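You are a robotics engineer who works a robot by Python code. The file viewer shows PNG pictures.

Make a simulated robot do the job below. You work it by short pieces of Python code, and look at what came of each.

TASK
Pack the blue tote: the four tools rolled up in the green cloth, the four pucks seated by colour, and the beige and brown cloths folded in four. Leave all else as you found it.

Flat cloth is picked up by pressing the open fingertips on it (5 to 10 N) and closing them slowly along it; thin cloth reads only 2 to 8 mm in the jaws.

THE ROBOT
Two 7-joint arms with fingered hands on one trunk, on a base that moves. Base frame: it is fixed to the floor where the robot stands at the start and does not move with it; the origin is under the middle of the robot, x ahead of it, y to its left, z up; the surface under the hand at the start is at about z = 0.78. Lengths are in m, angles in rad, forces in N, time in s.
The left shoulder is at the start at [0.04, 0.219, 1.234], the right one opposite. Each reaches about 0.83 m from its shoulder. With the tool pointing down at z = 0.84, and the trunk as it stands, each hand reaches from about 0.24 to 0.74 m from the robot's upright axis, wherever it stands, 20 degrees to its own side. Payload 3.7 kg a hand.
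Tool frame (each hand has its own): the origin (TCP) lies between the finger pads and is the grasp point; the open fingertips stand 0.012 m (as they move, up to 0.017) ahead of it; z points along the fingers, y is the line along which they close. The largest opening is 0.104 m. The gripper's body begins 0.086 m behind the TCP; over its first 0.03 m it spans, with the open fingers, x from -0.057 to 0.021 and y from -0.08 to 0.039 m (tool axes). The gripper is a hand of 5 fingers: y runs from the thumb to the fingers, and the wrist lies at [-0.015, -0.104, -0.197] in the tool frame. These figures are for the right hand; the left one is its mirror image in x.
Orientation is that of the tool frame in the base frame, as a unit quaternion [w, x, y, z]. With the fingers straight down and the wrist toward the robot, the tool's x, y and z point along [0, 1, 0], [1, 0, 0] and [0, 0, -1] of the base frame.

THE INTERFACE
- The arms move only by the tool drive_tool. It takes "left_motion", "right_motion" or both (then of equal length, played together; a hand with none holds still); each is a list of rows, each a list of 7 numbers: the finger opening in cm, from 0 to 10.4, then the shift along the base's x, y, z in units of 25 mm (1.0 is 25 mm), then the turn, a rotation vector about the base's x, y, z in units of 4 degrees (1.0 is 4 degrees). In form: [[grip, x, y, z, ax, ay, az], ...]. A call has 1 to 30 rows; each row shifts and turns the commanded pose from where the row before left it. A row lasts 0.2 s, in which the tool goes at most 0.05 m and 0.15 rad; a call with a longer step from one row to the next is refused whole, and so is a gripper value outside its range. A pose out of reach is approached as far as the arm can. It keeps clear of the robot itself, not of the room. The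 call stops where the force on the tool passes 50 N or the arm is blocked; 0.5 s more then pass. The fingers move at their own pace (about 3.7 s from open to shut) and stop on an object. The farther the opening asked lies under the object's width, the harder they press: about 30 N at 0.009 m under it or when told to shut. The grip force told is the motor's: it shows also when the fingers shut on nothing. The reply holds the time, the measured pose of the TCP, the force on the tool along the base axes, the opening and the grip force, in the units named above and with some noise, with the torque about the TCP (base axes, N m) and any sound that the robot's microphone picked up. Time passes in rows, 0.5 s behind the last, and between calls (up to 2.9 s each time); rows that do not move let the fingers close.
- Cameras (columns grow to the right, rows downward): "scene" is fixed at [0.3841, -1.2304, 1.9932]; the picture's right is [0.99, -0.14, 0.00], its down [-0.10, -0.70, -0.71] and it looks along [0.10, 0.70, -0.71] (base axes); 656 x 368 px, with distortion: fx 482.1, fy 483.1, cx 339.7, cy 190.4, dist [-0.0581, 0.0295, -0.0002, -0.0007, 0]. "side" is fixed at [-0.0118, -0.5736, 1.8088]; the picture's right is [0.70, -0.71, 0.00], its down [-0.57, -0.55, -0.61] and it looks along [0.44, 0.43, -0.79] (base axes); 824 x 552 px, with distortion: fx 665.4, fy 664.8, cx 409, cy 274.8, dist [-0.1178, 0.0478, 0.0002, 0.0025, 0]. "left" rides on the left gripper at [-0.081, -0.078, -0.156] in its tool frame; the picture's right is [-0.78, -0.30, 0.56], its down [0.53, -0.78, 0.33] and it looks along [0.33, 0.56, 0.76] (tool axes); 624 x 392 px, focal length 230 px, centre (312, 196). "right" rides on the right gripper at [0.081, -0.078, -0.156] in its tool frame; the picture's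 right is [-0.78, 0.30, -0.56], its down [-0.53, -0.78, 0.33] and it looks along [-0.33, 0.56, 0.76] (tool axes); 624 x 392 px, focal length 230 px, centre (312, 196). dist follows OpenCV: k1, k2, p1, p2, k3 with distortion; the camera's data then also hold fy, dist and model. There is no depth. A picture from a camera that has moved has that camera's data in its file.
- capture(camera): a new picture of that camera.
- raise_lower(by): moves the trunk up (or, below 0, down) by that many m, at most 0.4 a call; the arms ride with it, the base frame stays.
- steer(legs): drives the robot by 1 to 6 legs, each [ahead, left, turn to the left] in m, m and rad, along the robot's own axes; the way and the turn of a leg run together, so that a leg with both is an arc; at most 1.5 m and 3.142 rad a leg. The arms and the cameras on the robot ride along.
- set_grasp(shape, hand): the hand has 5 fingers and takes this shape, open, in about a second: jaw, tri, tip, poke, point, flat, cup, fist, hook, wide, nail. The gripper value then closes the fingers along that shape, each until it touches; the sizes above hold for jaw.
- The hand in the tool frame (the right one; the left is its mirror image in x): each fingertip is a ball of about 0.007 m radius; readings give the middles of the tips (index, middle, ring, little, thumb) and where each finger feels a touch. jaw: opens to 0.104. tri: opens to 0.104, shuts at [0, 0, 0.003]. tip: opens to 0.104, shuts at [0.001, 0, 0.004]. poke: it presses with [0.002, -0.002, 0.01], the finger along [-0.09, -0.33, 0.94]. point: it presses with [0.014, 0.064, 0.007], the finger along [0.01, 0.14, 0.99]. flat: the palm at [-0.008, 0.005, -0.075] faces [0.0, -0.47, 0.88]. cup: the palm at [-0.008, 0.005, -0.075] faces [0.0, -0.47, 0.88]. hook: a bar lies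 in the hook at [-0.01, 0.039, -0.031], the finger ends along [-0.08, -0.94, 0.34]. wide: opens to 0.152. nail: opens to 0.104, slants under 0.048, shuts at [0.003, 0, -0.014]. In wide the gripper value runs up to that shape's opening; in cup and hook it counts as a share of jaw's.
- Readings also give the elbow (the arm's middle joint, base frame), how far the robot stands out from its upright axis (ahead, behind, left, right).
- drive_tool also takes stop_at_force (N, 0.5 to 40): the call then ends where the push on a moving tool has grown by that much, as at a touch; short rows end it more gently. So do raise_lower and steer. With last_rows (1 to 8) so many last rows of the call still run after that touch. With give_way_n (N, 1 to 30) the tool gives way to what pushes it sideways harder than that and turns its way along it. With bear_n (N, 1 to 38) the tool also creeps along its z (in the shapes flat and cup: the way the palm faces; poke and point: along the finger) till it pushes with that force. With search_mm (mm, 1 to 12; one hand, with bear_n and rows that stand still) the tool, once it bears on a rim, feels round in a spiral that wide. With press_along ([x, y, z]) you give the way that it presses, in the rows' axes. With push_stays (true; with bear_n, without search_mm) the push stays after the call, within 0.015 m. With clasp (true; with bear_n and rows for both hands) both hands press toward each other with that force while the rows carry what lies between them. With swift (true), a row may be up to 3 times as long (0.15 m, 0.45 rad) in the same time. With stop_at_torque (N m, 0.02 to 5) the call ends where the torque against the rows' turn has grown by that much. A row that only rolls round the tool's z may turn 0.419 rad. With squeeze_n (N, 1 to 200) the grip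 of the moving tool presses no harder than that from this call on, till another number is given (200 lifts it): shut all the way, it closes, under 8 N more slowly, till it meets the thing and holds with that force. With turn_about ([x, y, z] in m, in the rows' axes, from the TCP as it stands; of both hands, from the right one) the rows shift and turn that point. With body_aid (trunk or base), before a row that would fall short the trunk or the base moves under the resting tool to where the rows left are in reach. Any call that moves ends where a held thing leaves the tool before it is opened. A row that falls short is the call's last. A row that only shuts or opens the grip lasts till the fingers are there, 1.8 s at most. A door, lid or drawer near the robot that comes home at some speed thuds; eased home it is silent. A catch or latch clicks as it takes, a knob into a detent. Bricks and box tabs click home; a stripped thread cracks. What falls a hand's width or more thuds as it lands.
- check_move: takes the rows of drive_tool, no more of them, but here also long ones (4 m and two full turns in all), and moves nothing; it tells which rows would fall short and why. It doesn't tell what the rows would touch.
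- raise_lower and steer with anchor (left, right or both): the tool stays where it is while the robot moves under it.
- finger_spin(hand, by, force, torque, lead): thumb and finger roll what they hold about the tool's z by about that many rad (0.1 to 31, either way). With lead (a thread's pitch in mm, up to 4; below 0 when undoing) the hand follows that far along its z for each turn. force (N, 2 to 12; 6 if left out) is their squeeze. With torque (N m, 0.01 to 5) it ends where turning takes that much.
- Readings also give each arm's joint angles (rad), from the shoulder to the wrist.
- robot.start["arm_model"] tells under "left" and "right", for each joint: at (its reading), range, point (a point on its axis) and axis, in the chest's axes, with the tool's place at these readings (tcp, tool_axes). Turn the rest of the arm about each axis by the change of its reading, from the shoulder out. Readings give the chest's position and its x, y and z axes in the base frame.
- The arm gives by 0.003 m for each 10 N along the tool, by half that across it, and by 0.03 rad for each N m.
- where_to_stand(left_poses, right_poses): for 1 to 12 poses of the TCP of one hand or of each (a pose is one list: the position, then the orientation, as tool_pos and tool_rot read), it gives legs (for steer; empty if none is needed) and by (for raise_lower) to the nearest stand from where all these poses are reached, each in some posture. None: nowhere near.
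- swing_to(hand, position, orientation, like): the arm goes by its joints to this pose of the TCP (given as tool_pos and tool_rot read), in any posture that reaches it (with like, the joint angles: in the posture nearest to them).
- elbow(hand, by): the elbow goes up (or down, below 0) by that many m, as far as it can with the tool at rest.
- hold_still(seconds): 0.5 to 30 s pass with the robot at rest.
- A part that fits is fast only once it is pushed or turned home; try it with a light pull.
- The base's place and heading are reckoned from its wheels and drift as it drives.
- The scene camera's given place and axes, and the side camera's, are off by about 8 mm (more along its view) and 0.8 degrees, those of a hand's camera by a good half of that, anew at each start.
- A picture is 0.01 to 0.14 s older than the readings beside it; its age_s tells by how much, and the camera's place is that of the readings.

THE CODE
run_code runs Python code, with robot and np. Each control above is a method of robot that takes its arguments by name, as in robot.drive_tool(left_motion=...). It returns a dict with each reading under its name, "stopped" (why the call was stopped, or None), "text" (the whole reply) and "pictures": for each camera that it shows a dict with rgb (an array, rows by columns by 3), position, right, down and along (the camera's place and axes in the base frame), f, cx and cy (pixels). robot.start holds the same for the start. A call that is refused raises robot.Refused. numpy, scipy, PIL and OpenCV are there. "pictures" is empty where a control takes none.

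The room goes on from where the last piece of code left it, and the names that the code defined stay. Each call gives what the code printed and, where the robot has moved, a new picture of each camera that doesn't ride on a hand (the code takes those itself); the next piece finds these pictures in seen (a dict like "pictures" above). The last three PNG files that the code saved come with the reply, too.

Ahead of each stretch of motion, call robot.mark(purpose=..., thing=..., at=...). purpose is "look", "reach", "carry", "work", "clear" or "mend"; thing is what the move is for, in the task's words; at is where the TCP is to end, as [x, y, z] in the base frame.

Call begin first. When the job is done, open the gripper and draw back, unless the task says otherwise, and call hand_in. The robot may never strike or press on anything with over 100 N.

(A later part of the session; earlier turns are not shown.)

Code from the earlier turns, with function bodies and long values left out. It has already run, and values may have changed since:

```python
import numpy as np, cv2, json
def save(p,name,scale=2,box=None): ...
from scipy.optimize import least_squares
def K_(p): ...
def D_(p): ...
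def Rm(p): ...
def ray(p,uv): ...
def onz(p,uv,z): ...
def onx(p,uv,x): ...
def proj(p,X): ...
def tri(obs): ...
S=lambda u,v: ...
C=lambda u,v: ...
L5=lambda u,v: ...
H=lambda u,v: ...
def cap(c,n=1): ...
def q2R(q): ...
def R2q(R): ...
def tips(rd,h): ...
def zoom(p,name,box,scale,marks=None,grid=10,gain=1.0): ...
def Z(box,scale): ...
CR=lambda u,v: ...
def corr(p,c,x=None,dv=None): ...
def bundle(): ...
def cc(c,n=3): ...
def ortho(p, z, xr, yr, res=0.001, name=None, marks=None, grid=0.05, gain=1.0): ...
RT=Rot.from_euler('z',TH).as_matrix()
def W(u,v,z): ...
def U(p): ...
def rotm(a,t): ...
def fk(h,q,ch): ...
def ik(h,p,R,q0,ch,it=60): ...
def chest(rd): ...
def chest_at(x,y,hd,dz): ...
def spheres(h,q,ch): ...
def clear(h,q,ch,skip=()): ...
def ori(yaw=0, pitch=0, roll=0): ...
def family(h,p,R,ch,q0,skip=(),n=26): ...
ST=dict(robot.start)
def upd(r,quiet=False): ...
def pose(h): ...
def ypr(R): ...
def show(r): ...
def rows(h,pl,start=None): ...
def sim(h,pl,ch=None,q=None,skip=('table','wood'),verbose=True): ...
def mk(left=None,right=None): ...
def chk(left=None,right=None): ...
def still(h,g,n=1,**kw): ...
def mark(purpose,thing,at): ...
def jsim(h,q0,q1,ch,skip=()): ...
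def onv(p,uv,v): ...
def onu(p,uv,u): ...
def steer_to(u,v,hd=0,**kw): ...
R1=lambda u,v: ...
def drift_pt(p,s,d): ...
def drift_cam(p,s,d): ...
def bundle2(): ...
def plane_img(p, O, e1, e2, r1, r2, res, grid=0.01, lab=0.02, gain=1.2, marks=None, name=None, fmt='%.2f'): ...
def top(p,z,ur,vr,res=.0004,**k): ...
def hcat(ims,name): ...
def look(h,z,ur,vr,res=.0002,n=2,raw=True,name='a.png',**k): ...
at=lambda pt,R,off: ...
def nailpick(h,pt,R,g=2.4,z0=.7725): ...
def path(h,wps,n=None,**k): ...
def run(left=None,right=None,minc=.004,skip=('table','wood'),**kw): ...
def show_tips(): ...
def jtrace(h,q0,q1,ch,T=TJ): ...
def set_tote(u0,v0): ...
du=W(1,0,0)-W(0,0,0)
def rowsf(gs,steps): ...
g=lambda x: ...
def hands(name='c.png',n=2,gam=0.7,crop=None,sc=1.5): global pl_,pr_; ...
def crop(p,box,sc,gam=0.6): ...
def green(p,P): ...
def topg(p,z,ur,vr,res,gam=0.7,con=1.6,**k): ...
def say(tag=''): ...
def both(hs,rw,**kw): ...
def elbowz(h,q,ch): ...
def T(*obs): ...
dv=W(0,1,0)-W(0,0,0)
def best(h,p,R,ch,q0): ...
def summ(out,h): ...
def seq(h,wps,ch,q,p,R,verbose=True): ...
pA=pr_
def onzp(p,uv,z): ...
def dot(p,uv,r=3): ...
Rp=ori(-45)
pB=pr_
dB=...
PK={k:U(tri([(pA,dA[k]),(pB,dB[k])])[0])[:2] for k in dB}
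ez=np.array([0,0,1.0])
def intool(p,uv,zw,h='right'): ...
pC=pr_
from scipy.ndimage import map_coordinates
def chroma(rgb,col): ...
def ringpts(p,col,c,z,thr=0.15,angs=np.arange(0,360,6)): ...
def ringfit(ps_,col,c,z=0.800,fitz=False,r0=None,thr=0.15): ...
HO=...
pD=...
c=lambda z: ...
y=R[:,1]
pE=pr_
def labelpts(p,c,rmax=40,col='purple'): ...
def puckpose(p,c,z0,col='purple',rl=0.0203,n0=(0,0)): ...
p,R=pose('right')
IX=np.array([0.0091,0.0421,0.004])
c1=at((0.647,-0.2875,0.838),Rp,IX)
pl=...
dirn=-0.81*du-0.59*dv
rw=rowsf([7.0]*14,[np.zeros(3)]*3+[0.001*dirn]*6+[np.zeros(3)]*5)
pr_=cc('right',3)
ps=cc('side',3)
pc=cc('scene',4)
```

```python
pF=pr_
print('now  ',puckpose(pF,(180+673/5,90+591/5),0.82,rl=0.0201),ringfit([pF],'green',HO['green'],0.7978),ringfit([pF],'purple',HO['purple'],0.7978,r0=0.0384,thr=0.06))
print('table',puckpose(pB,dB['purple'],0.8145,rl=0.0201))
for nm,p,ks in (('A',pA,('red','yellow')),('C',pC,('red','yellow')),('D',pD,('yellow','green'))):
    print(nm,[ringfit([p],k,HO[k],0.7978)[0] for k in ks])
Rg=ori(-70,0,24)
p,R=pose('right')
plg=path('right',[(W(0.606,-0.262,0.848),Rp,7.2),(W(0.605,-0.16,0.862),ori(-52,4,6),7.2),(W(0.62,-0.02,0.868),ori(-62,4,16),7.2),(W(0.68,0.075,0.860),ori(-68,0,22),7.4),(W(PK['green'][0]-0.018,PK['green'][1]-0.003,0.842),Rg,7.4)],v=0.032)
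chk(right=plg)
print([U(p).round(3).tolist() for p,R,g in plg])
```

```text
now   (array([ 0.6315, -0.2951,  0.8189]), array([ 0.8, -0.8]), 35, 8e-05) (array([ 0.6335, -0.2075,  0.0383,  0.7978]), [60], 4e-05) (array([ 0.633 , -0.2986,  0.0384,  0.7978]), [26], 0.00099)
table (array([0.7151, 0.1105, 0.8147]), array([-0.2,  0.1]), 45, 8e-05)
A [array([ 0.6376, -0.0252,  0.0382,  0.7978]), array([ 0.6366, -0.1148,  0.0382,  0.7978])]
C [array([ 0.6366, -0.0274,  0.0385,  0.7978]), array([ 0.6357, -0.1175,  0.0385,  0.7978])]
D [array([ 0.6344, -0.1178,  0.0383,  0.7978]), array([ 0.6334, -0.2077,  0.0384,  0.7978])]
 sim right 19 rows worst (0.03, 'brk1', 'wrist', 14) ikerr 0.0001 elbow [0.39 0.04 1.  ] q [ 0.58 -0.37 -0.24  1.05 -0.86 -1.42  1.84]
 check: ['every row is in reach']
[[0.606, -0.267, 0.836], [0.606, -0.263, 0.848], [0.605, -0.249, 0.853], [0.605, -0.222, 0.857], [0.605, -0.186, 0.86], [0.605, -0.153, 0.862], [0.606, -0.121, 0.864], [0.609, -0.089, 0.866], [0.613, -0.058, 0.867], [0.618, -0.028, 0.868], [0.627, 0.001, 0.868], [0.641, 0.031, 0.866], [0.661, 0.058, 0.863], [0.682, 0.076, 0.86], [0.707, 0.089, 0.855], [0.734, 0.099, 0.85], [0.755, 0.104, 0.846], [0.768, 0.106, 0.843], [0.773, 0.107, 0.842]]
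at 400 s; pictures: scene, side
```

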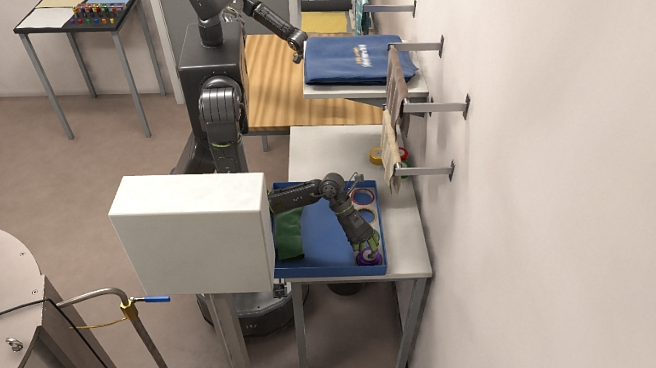

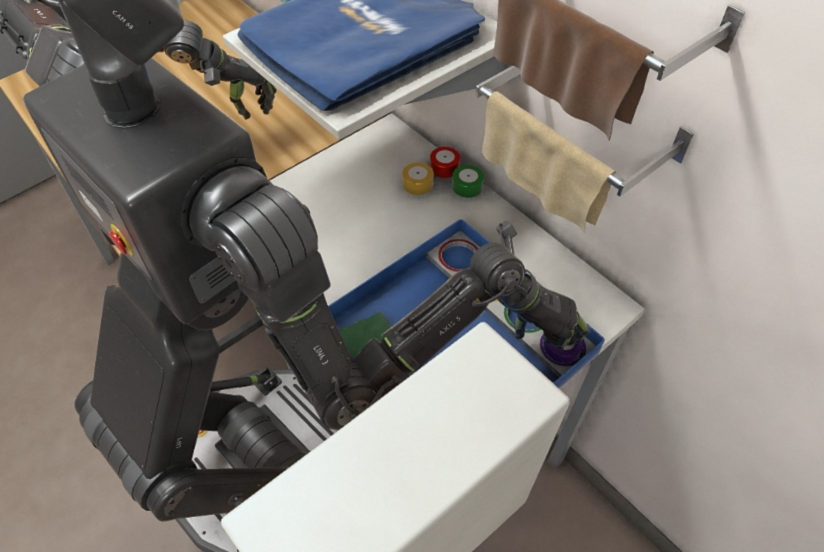

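```python
Rg=ori(-65,0,22); BL=np.array([0,-0.0007,0.0035])
gg=at((*PK['green'],0.8145-0.009),Rg,BL); pre=gg-0.032*Rg[:,2]
mark('reach','green puck',gg)
plg=path('right',[(W(0.606,-0.262,0.848),Rp,7.2),(W(0.605,-0.16,0.862),ori(-52,4,6),7.2),(W(0.62,-0.02,0.868),ori(-60,4,15),7.2),(W(0.68,0.075,0.858),ori(-64,0,21),7.3),(pre,Rg,7.3)],v=0.032)
chk(right=plg); sim('right',plg+path('right',[(gg,Rg,7.3)],start=(pre,Rg)))
r=run(right=plg)
robot.capture(camera='right'); pr_=cc('right',3); pB2=pr_
crop(pr_,(100,60,460,360),4).save('c.png')
print(np.round([U(t) for t in tips(ST,'right')],4))
for k in ('green','red','yellow'):
    uv=proj(pB2,W(*PK[k],0.8145))[0]; d=dot(pB2,uv); print(k,uv.round(1),np.round(d,1),onzp(pB2,d,0.8145).round(4),puckpose(pB2,d,0.8145,k,rl=0.0201))
```

```text
sim right 19 rows worst (0.026, 'brk1', 'wrist', 14) ikerr 0.0001 elbow [0.39 0.04 1.  ] q [ 0.58 -0.37 -0.2   1.05 -0.84 -1.36  1.72]
 check: ['every row is in reach']
 sim right 21 rows worst (0.026, 'brk1', 'wrist', 14) ikerr 0.0001 elbow [0.4  0.04 1.01] q [ 0.64 -0.36 -0.19  0.86 -0.85 -1.27  1.83]
t 404.2 stopped: None | base [0.1759, 0.1063, -0.003] chest z 1.2321
  left uvz [0.5172 0.4994 0.8983] ypr [-12.3  -0.3   0.1] F [0.0, 0.0, -0.1] w 0.0256 gf 0.0 elb [0.18 0.66 1.22] q [ 0.77  1.57 -1.28  2.14  0.89 -0.57  0.61] (0.071, 'shelf', 'cam')
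  right uvz [0.7783 0.1036 0.8347] ypr [-65.1  -0.5  22.1] F [-0.2, -0.1, -0.2] w 0.072 gf 0.0 elb [ 0.45 -0.06  1.02] q [ 0.78 -0.03 -0.9   1.07 -0.16 -1.57  2.1 ] (0.03, 'brk1b', 'wrist')
   {"right joints allow a turn about the tool's z of": [0.873, -3.491], 'stops so far': '1, the hardest at 52 N'}
[[0.8056 0.0694 0.8343]
 [0.7899 0.0629 0.8279]
 [0.7354 0.0905 0.8771]
 [0.7238 0.0867 0.8788]
 [0.7609 0.1441 0.8327]]
green [288.6 239.2] [289.3 239.9] [0.7899 0.1098 0.8145] (array([0.7898, 0.11  , 0.8152]), array([ 0.2, -1.3]), 45, 6e-05)
red [215.4 301.5] [216.3 301.6] [0.7923 0.184  0.8145] (array([0.7926, 0.184 , 0.8133]), array([ -5.2, -12.5]), 45, 0.00016)
yellow [285.7 389.7] [287.4 389.1] [0.7149 0.1841 0.8145] (array([0.7127, 0.1844, 0.8039]), array([ 4.7, 17.4]), 23, 8e-05)
at 404 s; pictures: scene, side, c.png
```

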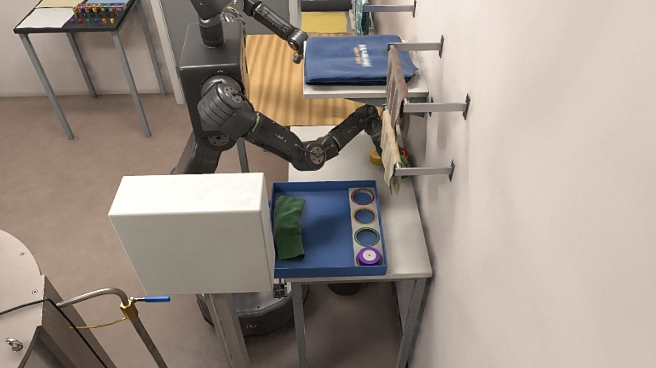

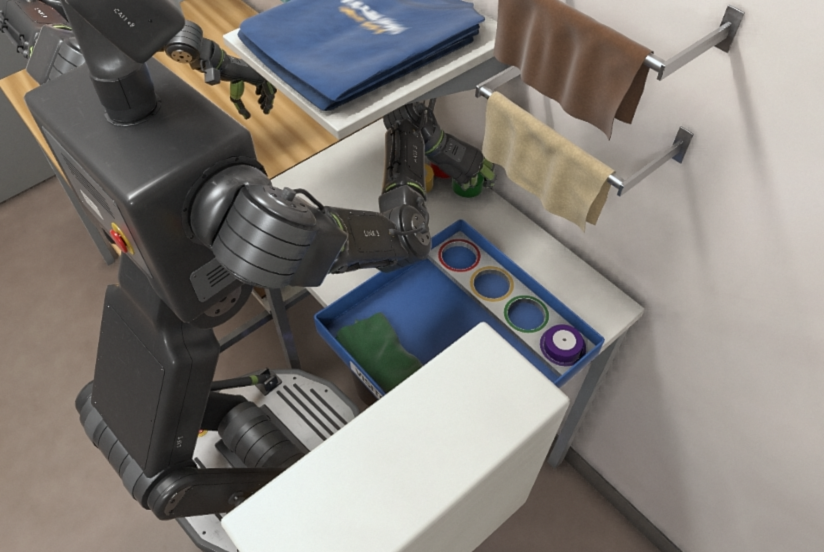

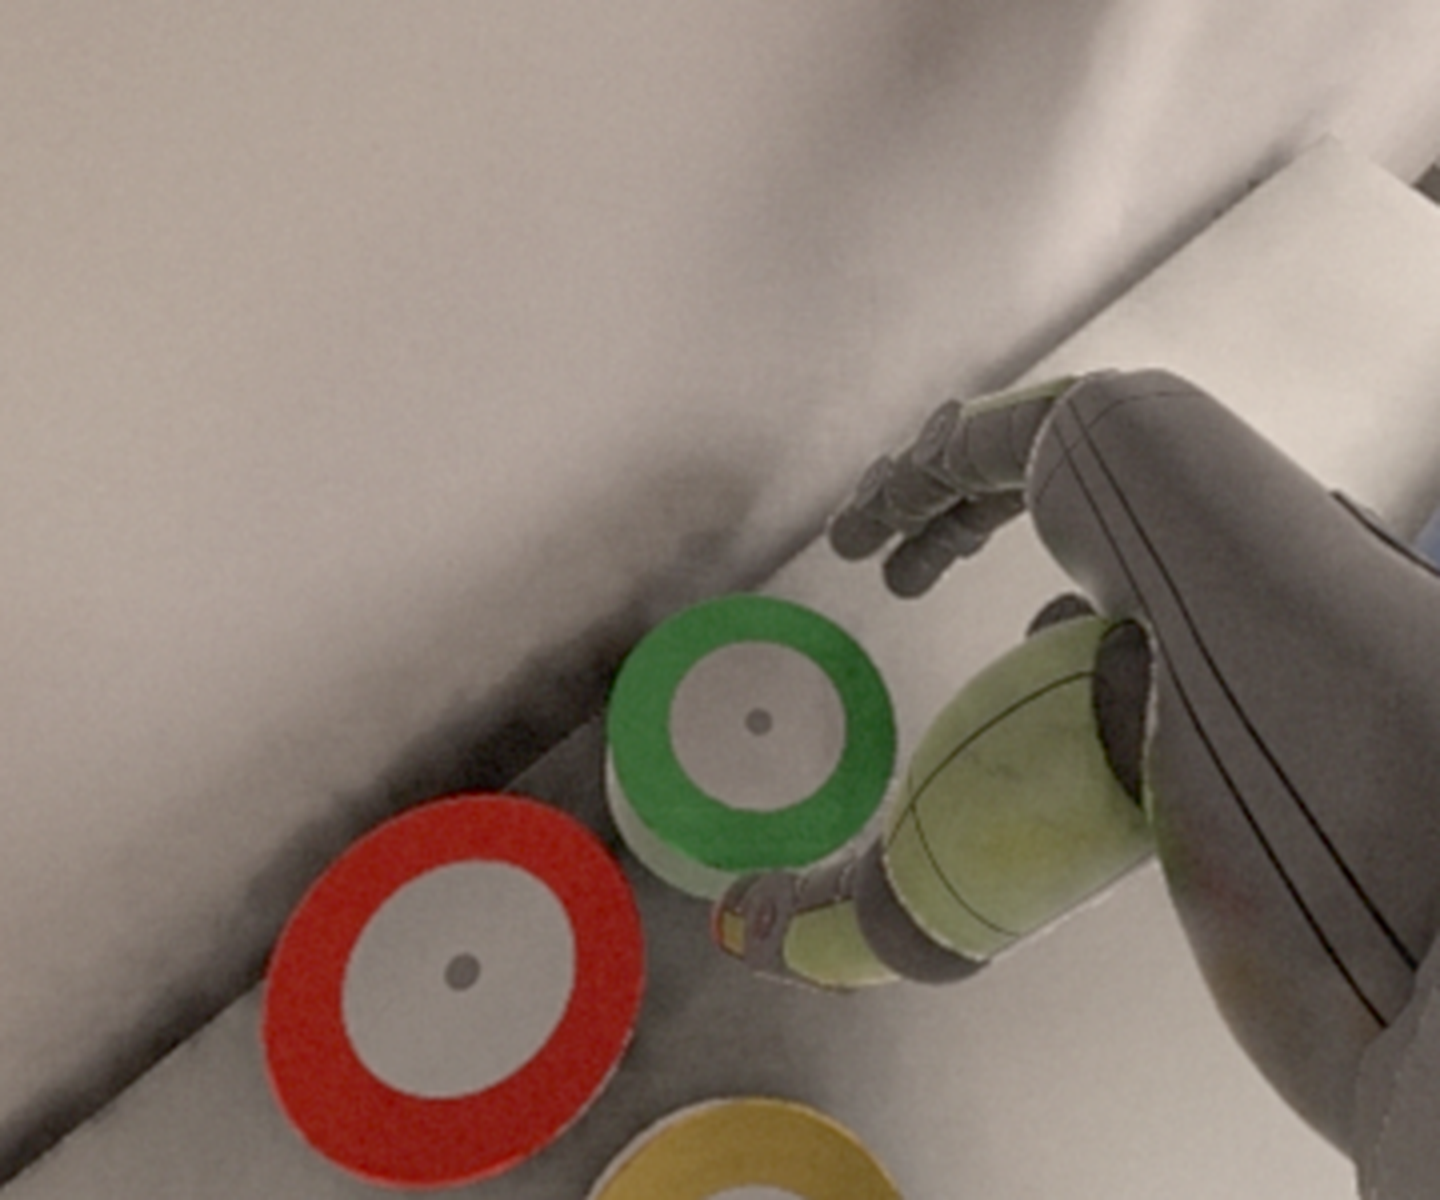

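```python
PK['green']=np.array([0.7899,0.1099])
gg=at((*PK['green'],0.8145-0.009),Rg,(0,-0.002,0.0035))
p,R=pose('right')
pl=[(p+(gg-p)*t,Rg,7.2) for t in (0.2,0.45,0.7,0.88,1.0)]
r=run(right=pl,stop_at_force=5)
if not r['stopped']:
    g2=at((*PK['green'],0.8145-0.009),Rg,(0,0.0,0.0035))
    r=run(right=[((gg+g2)/2,Rg,5.0),(g2,Rg,5.0),(g2,Rg,5.0)],squeeze_n=12)
say()
robot.capture(camera='right'); pG=cc('right',3)
crop(pG,(160,130,420,350),5).save('c.png')
d=dot(pG,proj(pG,W(*PK['green'],0.8145))[0]); print(d,onzp(pG,d,0.8145),puckpose(pG,d,0.8145,'green',rl=0.0201))
```

```text
t 405.9 stopped: None | base [0.1759, 0.1064, -0.003] chest z 1.2318
  left uvz [0.5173 0.4993 0.8984] ypr [-12.3  -0.3  -0. ] F [0.0, -0.4, -0.2] w 0.0256 gf 0.1 elb [0.18 0.66 1.22] q [ 0.78  1.57 -1.28  2.14  0.89 -0.57  0.61] (0.071, 'shelf', 'cam')
  right uvz [0.7899 0.108  0.8084] ypr [-64.6  -0.   21.8] F [-0.3, 0.2, 0.1] w 0.0722 gf 0.2 elb [ 0.47 -0.05  1.03] q [ 0.86 -0.04 -1.06  0.9  -0.03 -1.47  2.2 ] (0.029, 'wall', 'knuckle')
   {"right joints allow a turn about the tool's z of": [0.524, -3.142], 'stops so far': '1, the hardest at 52 N'}
t 407.6 stopped: None | base [0.1759, 0.1063, -0.003] chest z 1.2319
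  left uvz [0.5178 0.4992 0.8984] ypr [-12.3  -0.4   0. ] F [0.0, -0.3, -0.4] w 0.0256 gf 0.1 elb [0.18 0.66 1.22] q [ 0.78  1.57 -1.28  2.14  0.89 -0.57  0.61] (0.071, 'shelf', 'cam')
  right uvz [0.7882 0.1093 0.8092] ypr [-65.   -0.   21.7] F [0.1, -0.1, 0.1] w 0.0588 gf 11.4 elb [ 0.47 -0.05  1.04] q [ 0.89 -0.03 -1.13  0.9   0.03 -1.48  2.24] (0.03, 'wall', 'cam')
   {'right_touch': [[0.0084, 0.0328, 0.0046], [-0.007, 0.0321, 0.0037], None, None, [-0.0003, -0.0302, 0.0029]], "right joints allow a turn about the tool's z of": [0.524, -3.142], 'stops so far': '1, the hardest at 52 N'}
 left w 0.0256 gf 0.1 [[-0.0064, 0.0198, 0.0038], [0.0106, 0.0204, 0.0035], [-0.0003, -0.0201, 0.0031]]
 right w 0.0588 gf 11.4 [[0.0085, 0.0383, 0.0037], [-0.0086, 0.0371, 0.0038], [-0.0004, -0.0361, 0.0031]]
(np.float64(307.7238970910216), np.float64(230.5480892091832)) [0.7914 0.1075 0.8145] (array([0.7911, 0.1084, 0.8165]), array([-1.3, -2.5]), 42, 0.00011)
at 408 s; pictures: scene, side, c.png
```

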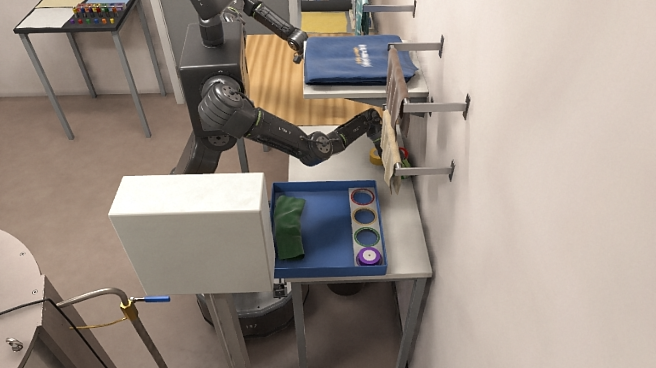

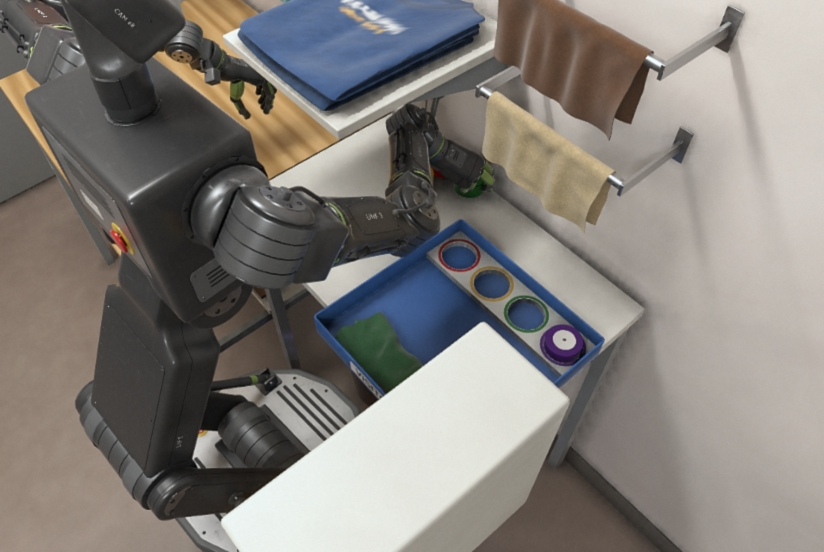

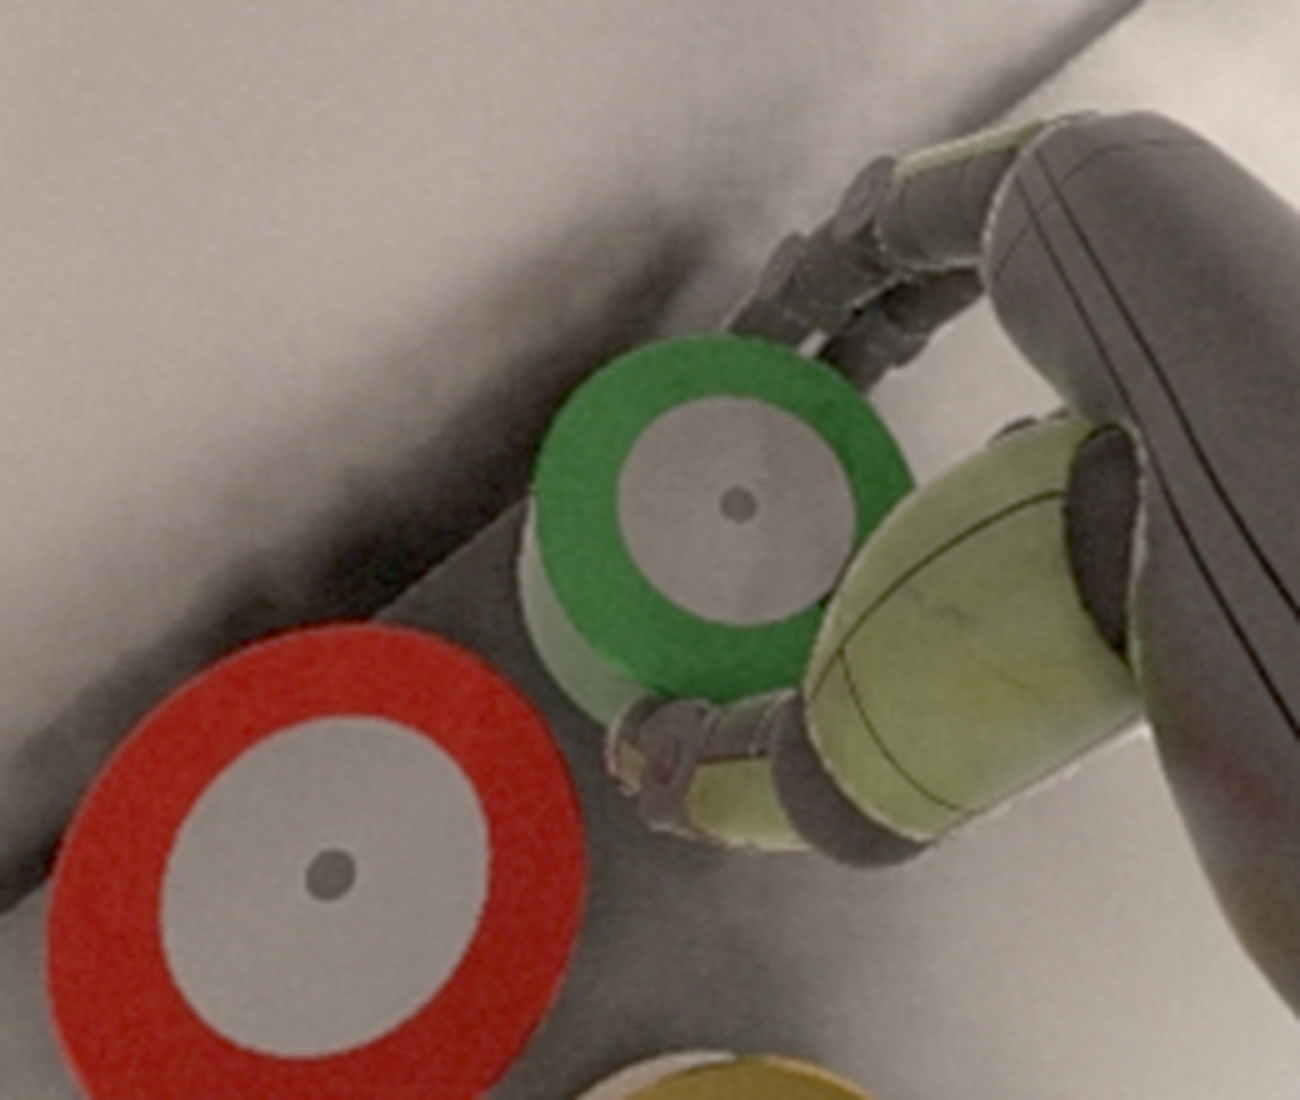

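```python
P_,R_=pose('right'); offg=R_.T@(W(0.7912,0.108,0.8152)-P_); nrm=R_.T@ez; print(offg,nrm)
HO['green']=np.array([0.6335,-0.2075])
tg=at((*HO['green'],0.843),Rg,offg)
pl1=path('right',[(W(0.778,0.104,0.824),Rg,5),(W(0.72,0.093,0.848),Rg,5),(W(0.645,0.07,0.872),Rg,5),(W(0.615,0.0,0.878),Rg,5),(W(0.612,-0.07,0.868),Rg,5)],v=0.028)
q=sim('right',pl1)
pl2=path('right',[(W(0.622,-0.17,0.85),Rg,5),(tg,Rg,5)],v=0.028,start=pl1[-1][:2]); sim('right',pl2,q=q)
```

```text
[ 0.0042  0.0024 -0.0048] [ 0.3696 -0.0006 -0.9292]
 sim right 14 rows worst (0.02, 'wbox', 'upper', 13) ikerr 0.0001 elbow [ 0.43 -0.29  1.09] q [ 0.92  0.81 -1.52  2.12  0.32 -1.81  2.63]
 sim right 7 rows worst (-0.056, 'wbox', 'upper', 6) ikerr 0.0001 elbow [ 0.36 -0.37  1.14] q [ 0.87  1.16 -1.53  2.01  0.28 -1.35  2.54]
at 408 s; pictures: none, as the robot has not moved
```

```python
mark('carry','green puck',at((*HO['green'],0.822),Rg,offg))
pl1=path('right',[(W(0.778,0.104,0.824),Rg,5),(W(0.72,0.093,0.848),Rg,5),(W(0.64,0.068,0.873),Rg,5)],v=0.028)
sim('right',pl1)
r=run(right=pl1)
r=upd(robot.elbow(hand='right',by=-0.12))
pl2=path('right',[(W(0.615,0.0,0.878),Rg,5),(W(0.612,-0.07,0.868),Rg,5),(W(0.622,-0.17,0.85),Rg,5),(tg,Rg,5)],v=0.028)
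q=sim('right',pl2); say()
```

```text
sim right 8 rows worst (0.029, 'brk1', 'wrist', 4) ikerr 0.0001 elbow [ 0.48 -0.17  1.05] q [ 0.93  0.35 -1.44  1.81  0.31 -1.98  2.6 ]
t 409.9 stopped: None | base [0.1759, 0.1064, -0.003] chest z 1.2322
  left uvz [0.5182 0.4988 0.8984] ypr [-12.4  -0.4   0. ] F [0.1, 0.3, -0.5] w 0.0256 gf 0.0 elb [0.18 0.66 1.22] q [ 0.78  1.57 -1.28  2.14  0.89 -0.57  0.6 ] (0.071, 'shelf', 'cam')
  right uvz [0.6401 0.0675 0.8737] ypr [-65.4  -0.1  22.2] F [0.5, -0.2, -1.2] w 0.0588 gf 11.8 elb [ 0.37 -0.11  0.95] q [ 0.44  0.13 -0.86  1.81 -0.36 -1.97  1.99] (0.034, 'shelf', 'wrist')
   {'right_touch': [[0.0085, 0.0325, 0.0037], [-0.007, 0.0322, 0.0043], None, None, [-0.0004, -0.0312, 0.0033]], "right joints allow a turn about the tool's z of": [0.175, -2.793], 'stops so far': '1, the hardest at 52 N'}
t 410.6 stopped: None | base [0.1759, 0.1063, -0.003] chest z 1.2322
  left uvz [0.5169 0.4997 0.898 ] ypr [-12.3  -0.3  -0. ] F [-0.1, -0.2, 0.0] w 0.0256 gf 0.1 elb [0.18 0.66 1.22] q [ 0.78  1.57 -1.28  2.14  0.9  -0.57  0.6 ] (0.071, 'shelf', 'cam')
  right uvz [0.6396 0.0685 0.874 ] ypr [-65.4  -0.1  22.2] F [-0.1, -0.3, -1.2] w 0.0596 gf 12.0 elb [ 0.34 -0.08  0.94] q [ 0.32  0.01 -0.71  1.81 -0.55 -1.9   1.82] (0.034, 'shelf', 'wrist')
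   {'right_touch': [[0.008, 0.034, 0.004], [-0.007, 0.0314, 0.004], None, None, [0.0008, -0.0308, 0.003]], 'right hand out of reach, approached as far as the arm can': 'row 1', 'stops so far': '1, the hardest at 52 N'}
 sim right 13 rows worst (-0.035, 'switch', 'upper', 12) ikerr 0.0001 elbow [ 0.24 -0.27  0.97] q [-0.05  0.6  -0.18  2.   -0.07 -1.45  1.7 ]
 left w 0.0256 gf 0.1 [[-0.0064, 0.0198, 0.0038], [0.0106, 0.0204, 0.0035], [-0.0003, -0.0201, 0.0031]]
 right w 0.0596 gf 12.0 [[0.0089, 0.0379, 0.004], [-0.009, 0.0372, 0.0044], [0.001, -0.0362, 0.003]]
at 411 s; pictures: scene, side
```

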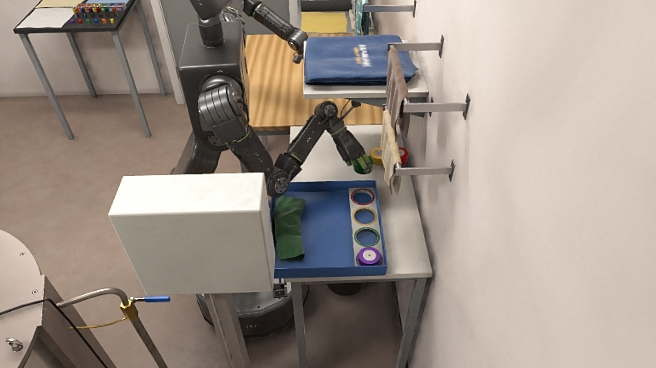

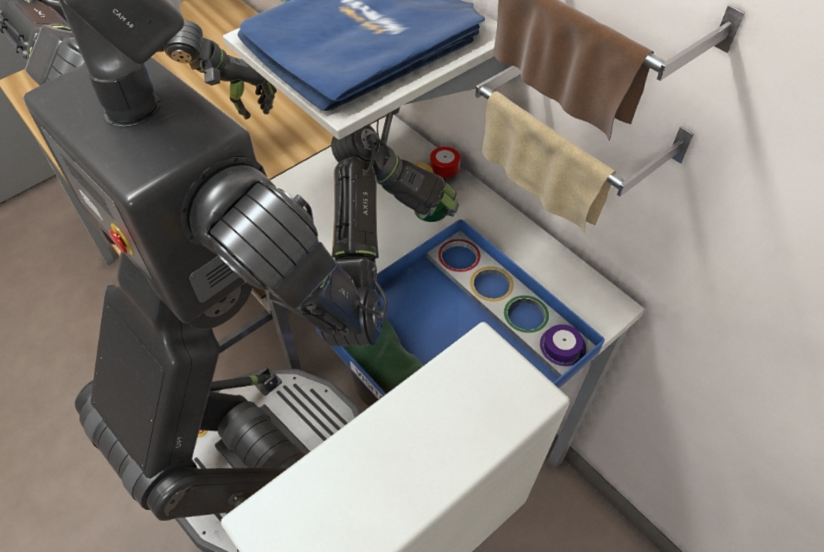

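```python
pl=path('right',[(W(0.617,0.0,0.879),Rg,5),(W(0.614,-0.085,0.866),Rg,5)],v=0.028)
sim('right',pl); r=run(right=pl)
pl2=path('right',[(W(0.622,-0.17,0.85),Rg,5),(tg,Rg,5)],v=0.026)
q=sim('right',pl2); e=U(fk('right',q,chest(ST))[2][3])
if e[1]<-0.19:
    r=upd(robot.elbow(hand='right',by=-0.03))
    pl2=path('right',[(W(0.622,-0.17,0.85),Rg,5),(tg,Rg,5)],v=0.026)
    q=sim('right',pl2); e=U(fk('right',q,chest(ST))[2][3])
if e[1]>-0.195:
    r=run(right=pl2); say()
    robot.capture(camera='right'); pr_=cc('right',4); pD2=pr_
    crop(pr_,(160,130,420,350),5).save('c.png')
    for z in (0.7978,0.800): print(z,ringfit([pD2],'yellow',HO['yellow'],z),ringfit([pD2],'green',HO['green'],z,thr=0.08),ringfit([pD2],'red',HO['red'],z))
    P_,R_=pose('right'); d=dot(pD2,(307.7,230.5)); zt=(P_+R_@offg)[2]; print(d,onzp(pD2,d,zt),puckpose(pD2,d,zt,'green',rl=0.0201))
    top(pD2,0.799,(0.57,0.71),(-0.30,-0.06),0.00015,name='t2.png')
```

```text
sim right 8 rows worst (0.021, 'brk1', 'cam', 1) ikerr 0.0001 elbow [ 0.28 -0.2   0.94] q [ 0.09  0.37 -0.44  2.11 -0.32 -1.76  1.73]
t 413.3 stopped: None | base [0.1759, 0.1063, -0.003] chest z 1.2321
  left uvz [0.5171 0.4993 0.8981] ypr [-12.3  -0.4   0. ] F [0.2, -0.3, 0.0] w 0.0256 gf 0.0 elb [0.18 0.66 1.22] q [ 0.78  1.57 -1.28  2.14  0.9  -0.57  0.6 ] (0.071, 'shelf', 'cam')
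  right uvz [ 0.6142 -0.0851  0.8651] ypr [-64.8   0.2  22.1] F [0.0, 0.2, -1.2] w 0.0584 gf 11.7 elb [ 0.27 -0.2   0.93] q [ 0.08  0.36 -0.44  2.12 -0.34 -1.76  1.72] (0.038, 'switch', 'upper')
   {'right_touch': [[0.0087, 0.0328, 0.004], [-0.007, 0.0323, 0.0047], None, None, [-0.0002, -0.0312, 0.0029]], "right joints allow a turn about the tool's z of": [0.698, -1.92], 'stops so far': '1, the hardest at 52 N'}
 sim right 7 rows worst (-0.032, 'switch', 'upper', 6) ikerr 0.0002 elbow [ 0.24 -0.27  0.97] q [-0.05  0.58 -0.17  2.   -0.08 -1.45  1.68]
t 414.4 stopped: None | base [0.1759, 0.1064, -0.003] chest z 1.2321
  left uvz [0.5173 0.4989 0.8985] ypr [-12.3  -0.3   0.1] F [-0.1, -0.3, -0.3] w 0.0256 gf 0.0 elb [0.18 0.66 1.22] q [ 0.78  1.57 -1.28  2.14  0.9  -0.57  0.6 ] (0.07, 'shelf', 'cam')
  right uvz [ 0.6147 -0.0855  0.8654] ypr [-64.9   0.1  22.1] F [0.2, -0.2, -1.4] w 0.0584 gf 11.6 elb [ 0.25 -0.15  0.92] q [ 0.01  0.19 -0.3   2.12 -0.46 -1.68  1.53] (0.051, 'beige', 'cam')
   {'right_touch': [[0.0094, 0.0341, 0.0033], [-0.0068, 0.0319, 0.0035], None, None, [-0.0005, -0.0307, 0.0031]], 'stops so far': '1, the hardest at 52 N'}
 sim right 7 rows worst (0.02, 'switch', 'upper', 6) ikerr 0.0002 elbow [ 0.23 -0.21  0.94] q [-0.07  0.39 -0.02  2.   -0.17 -1.43  1.47]
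at 414 s; pictures: scene, side
```

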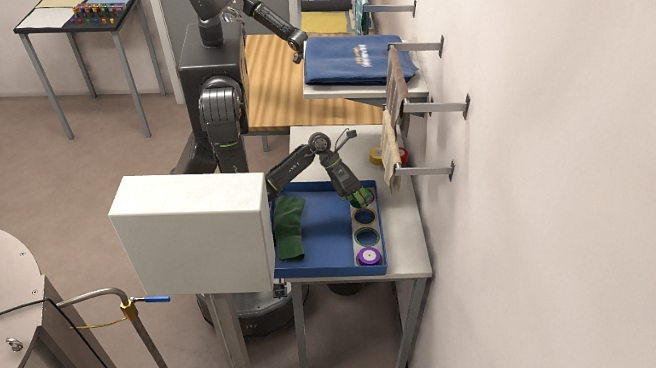

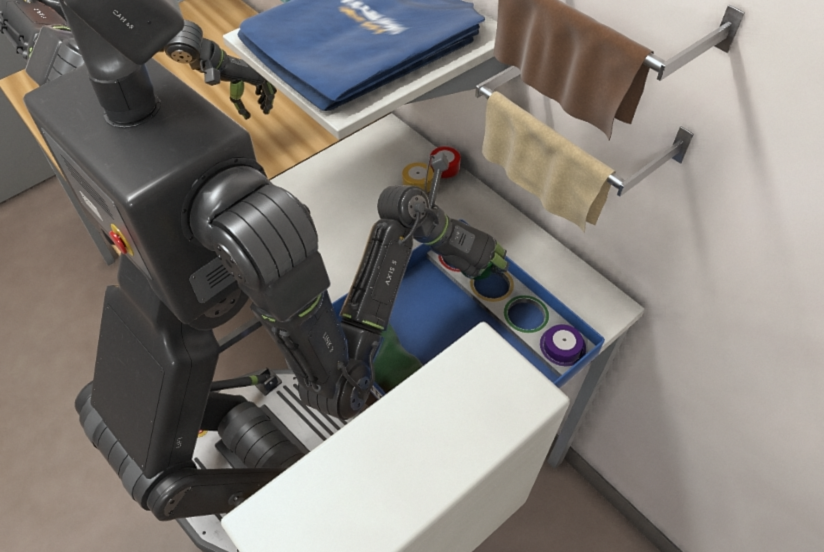

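```python
for yw in (-65,-75,-85,-95):
    Rs_=ori(yw,0,22); t_=at((*HO['green'],0.843),Rs_,offg)
    pl2=path('right',[(W(0.622,-0.17,0.85),ori((yw*3-65)/4,0,22),5),(t_,Rs_,5),(t_-0.022*ez,Rs_,5)],v=0.026)
    print(yw,end=''); q=sim('right',pl2,skip=('table','wood','toteF'))
```

```text
-65 sim right 8 rows worst (0.021, 'switch', 'upper', 5) ikerr 0.0001 elbow [ 0.23 -0.21  0.94] q [-0.09  0.38 -0.03  1.94 -0.19 -1.36  1.5 ]
-75 sim right 8 rows worst (0.019, 'beige', 'cam', 5) ikerr 0.0001 elbow [ 0.24 -0.19  0.93] q [-0.04  0.3  -0.05  1.92 -0.33 -1.47  1.61]
-85 sim right 8 rows worst (0.006, 'beige', 'cam', 5) ikerr 0.0001 elbow [ 0.25 -0.16  0.92] q [ 0.02  0.22 -0.06  1.87 -0.45 -1.57  1.71]
-95 sim right 8 rows worst (-0.008, 'beige', 'cam', 5) ikerr 0.0001 elbow [ 0.27 -0.14  0.92] q [ 0.08  0.16 -0.06  1.81 -0.55 -1.67  1.81]
at 414 s; pictures: none, as the robot has not moved
```

```python
Rg2=ori(-75,0,22); tg=at((*HO['green'],0.843),Rg2,offg)
pl2=path('right',[(W(0.620,-0.17,0.848),ori(-73,0,22),5),(tg,Rg2,5)],v=0.026)
r=run(right=pl2); say()
robot.capture(camera='right'); pr_=cc('right',4); pD2=pr_
crop(pr_,(160,130,420,350),5).save('c.png')
for z in (0.7978,0.800): print(z,ringfit([pD2],'yellow',HO['yellow'],z),ringfit([pD2],'green',HO['green'],z,thr=0.08),ringfit([pD2],'red',HO['red'],z))
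P_,R_=pose('right'); d=dot(pD2,(307.7,230.5)); zt=(P_+R_@offg)[2]; print(d,onzp(pD2,d,zt),puckpose(pD2,d,zt,'green',rl=0.0201))
top(pD2,0.799,(0.57,0.71),(-0.30,-0.06),0.00015,name='t2.png')
```

```text
t 416.3 stopped: None | base [0.1759, 0.1063, -0.003] chest z 1.2318
  left uvz [0.5173 0.499  0.8985] ypr [-12.3  -0.3   0.1] F [-0.1, -0.2, 0.1] w 0.0256 gf 0.0 elb [0.18 0.66 1.22] q [ 0.78  1.57 -1.28  2.14  0.9  -0.57  0.6 ] (0.07, 'shelf', 'cam')
  right uvz [ 0.6306 -0.2057  0.8369] ypr [-75.    0.1  22.1] F [0.1, 0.0, -1.4] w 0.0584 gf 12.4 elb [ 0.24 -0.2   0.93] q [-0.02  0.32 -0.06  1.99 -0.3  -1.55  1.6 ] (0.022, 'beige', 'cam')
   {'right_touch': [[0.0093, 0.0332, 0.0044], [-0.0062, 0.0322, 0.0047], None, None, [0.0001, -0.0309, 0.0038]], "right joints allow a turn about the tool's z of": [3.665, -1.92], 'stops so far': '1, the hardest at 52 N'}
 left w 0.0256 gf 0.0 [[-0.0064, 0.0198, 0.0038], [0.0106, 0.0204, 0.0035], [-0.0003, -0.0201, 0.0031]]
 right w 0.0584 gf 12.4 [[0.0094, 0.0377, 0.0039], [-0.009, 0.0372, 0.0044], [-0.0004, -0.0368, 0.0039]]
0.7978 (array([ 0.6331, -0.1171,  0.0382,  0.7978]), [44], 4e-05) (array([ 0.6306, -0.211 ,  0.0427,  0.7978]), [21], 0.0002) None
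0.8 (array([ 0.633 , -0.1172,  0.0378,  0.8   ]), [44], 4e-05) None None
(np.float64(306.92561550229715), np.float64(230.83851285700956)) [ 0.6333 -0.2073  0.8429] (array([ 0.6334, -0.2084,  0.8407]), array([-1.3,  2.1]), 41, 0.00013)
at 416 s; pictures: scene, side, c.png, t2.png
```

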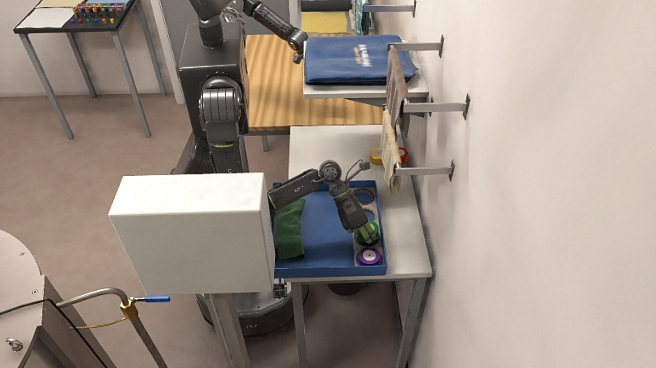

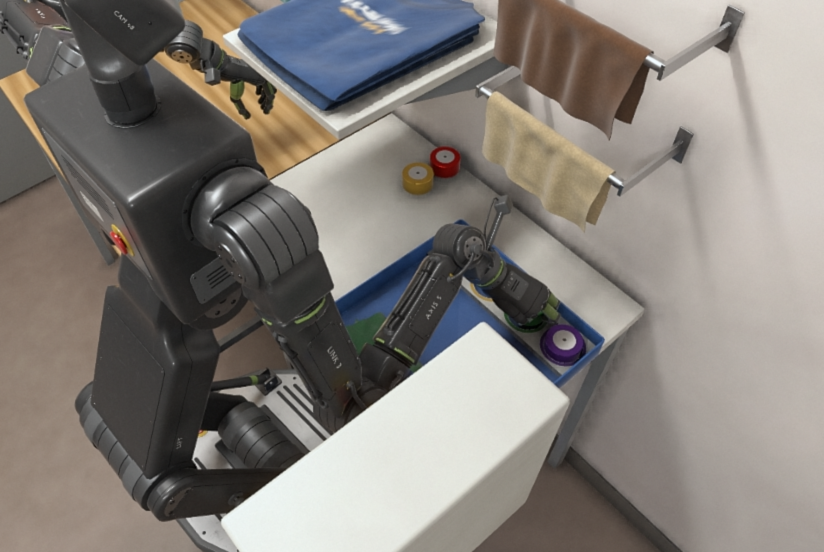

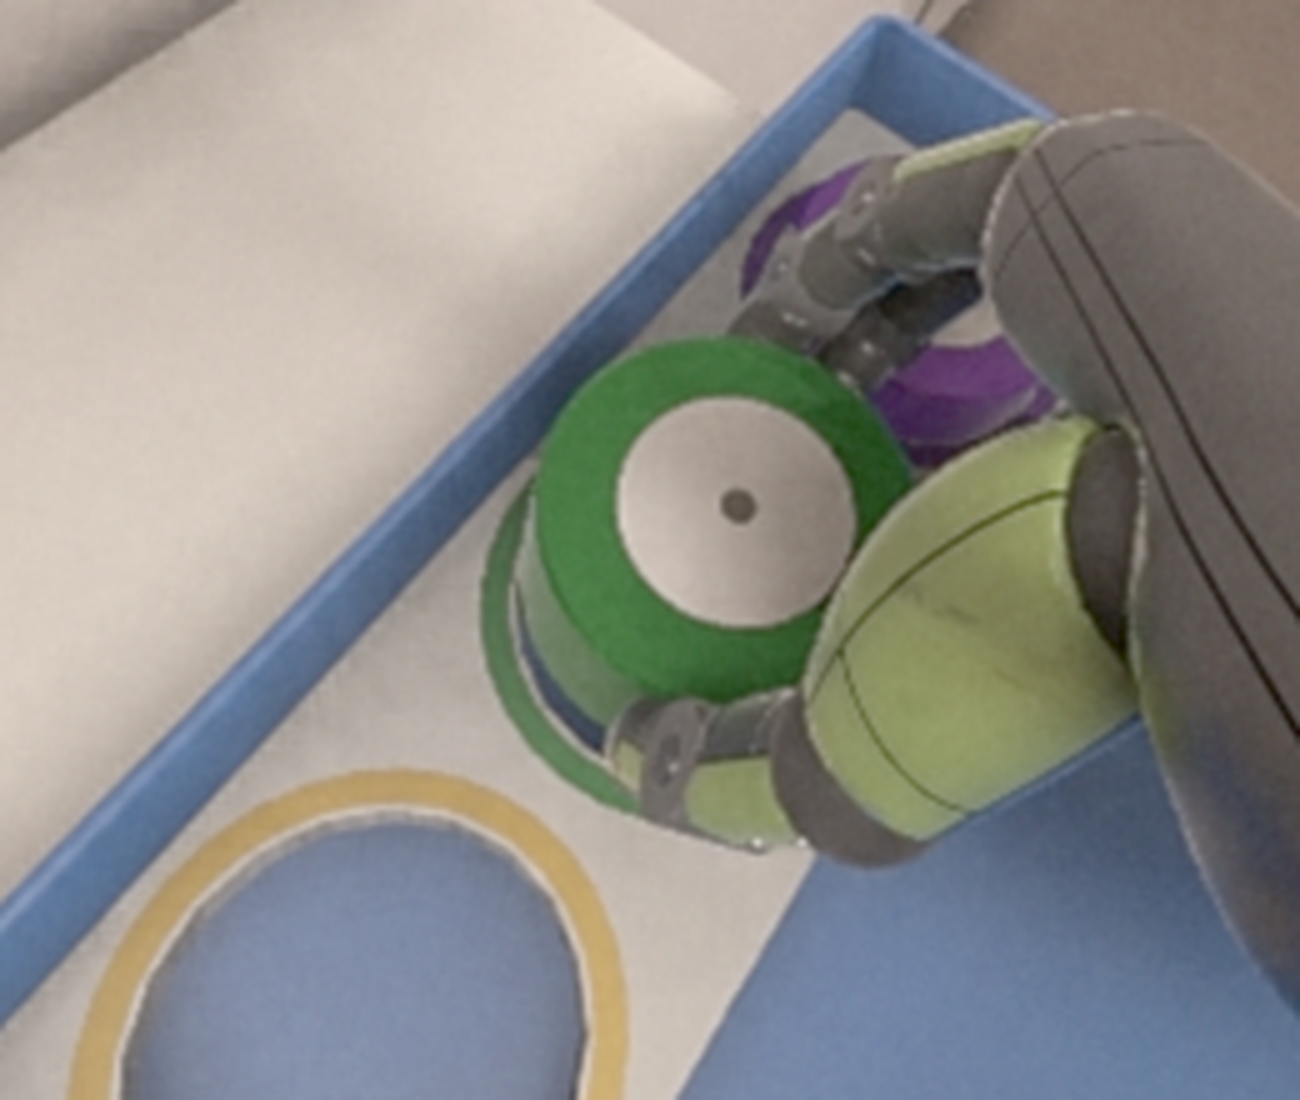

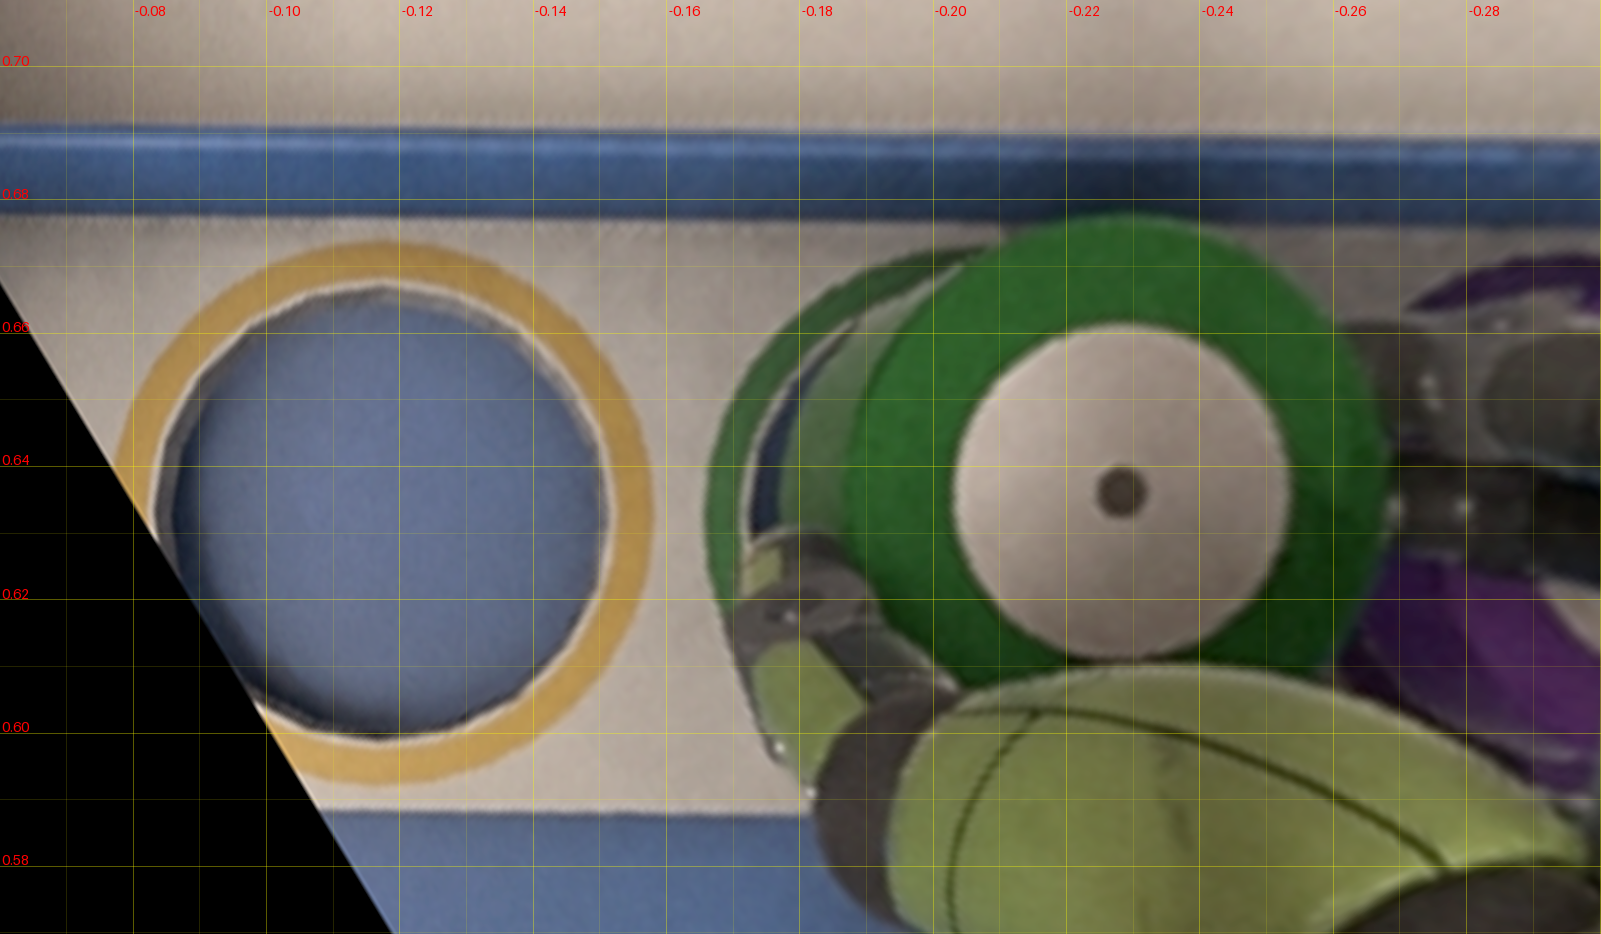

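```python
p,R=pose('right'); sh=-0.0012*du+0.0012*dv
pl=[(p+sh-dz*ez,R,5) for dz in (0.002,0.005,0.008,0.011,0.014,0.017,0.020,0.0225)]
r=run(right=pl,stop_at_force=4); say()
robot.capture(camera='right'); pr_=cc('right',3)
crop(pr_,(160,130,420,350),5).save('c.png')
P_,R_=pose('right'); print(U(P_+R_@offg))
```

```text
t 418.2 stopped: None | base [0.176, 0.1064, -0.003] chest z 1.2319
  left uvz [0.5172 0.4996 0.8984] ypr [-12.3  -0.3   0. ] F [0.0, -0.2, -0.1] w 0.0256 gf 0.0 elb [0.18 0.66 1.22] q [ 0.78  1.57 -1.28  2.14  0.9  -0.57  0.6 ] (0.071, 'shelf', 'cam')
  right uvz [ 0.6292 -0.2035  0.8162] ypr [-75.    0.3  22.2] F [0.3, 1.9, 0.6] w 0.0582 gf 12.0 elb [ 0.24 -0.19  0.93] q [-0.04  0.31 -0.07  1.94 -0.33 -1.48  1.63] (0.029, 'beige', 'cam')
   {'right_touch': [[0.0093, 0.0332, 0.0034], [-0.0072, 0.0311, 0.0039], None, None, [0.0002, -0.0314, 0.003]], "right joints allow a turn about the tool's z of": [3.665, -6.283], 'stops so far': '1, the hardest at 52 N'}
 left w 0.0256 gf 0.0 [[-0.0064, 0.0198, 0.0038], [0.0106, 0.0204, 0.0035], [-0.0003, -0.0201, 0.0031]]
 right w 0.0582 gf 12.0 [[0.0089, 0.0367, 0.0043], [-0.0079, 0.0366, 0.0044], [-0.0004, -0.0368, 0.0039]]
[ 0.6319 -0.2053  0.8222]
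at 418 s; pictures: scene, side, c.png
```

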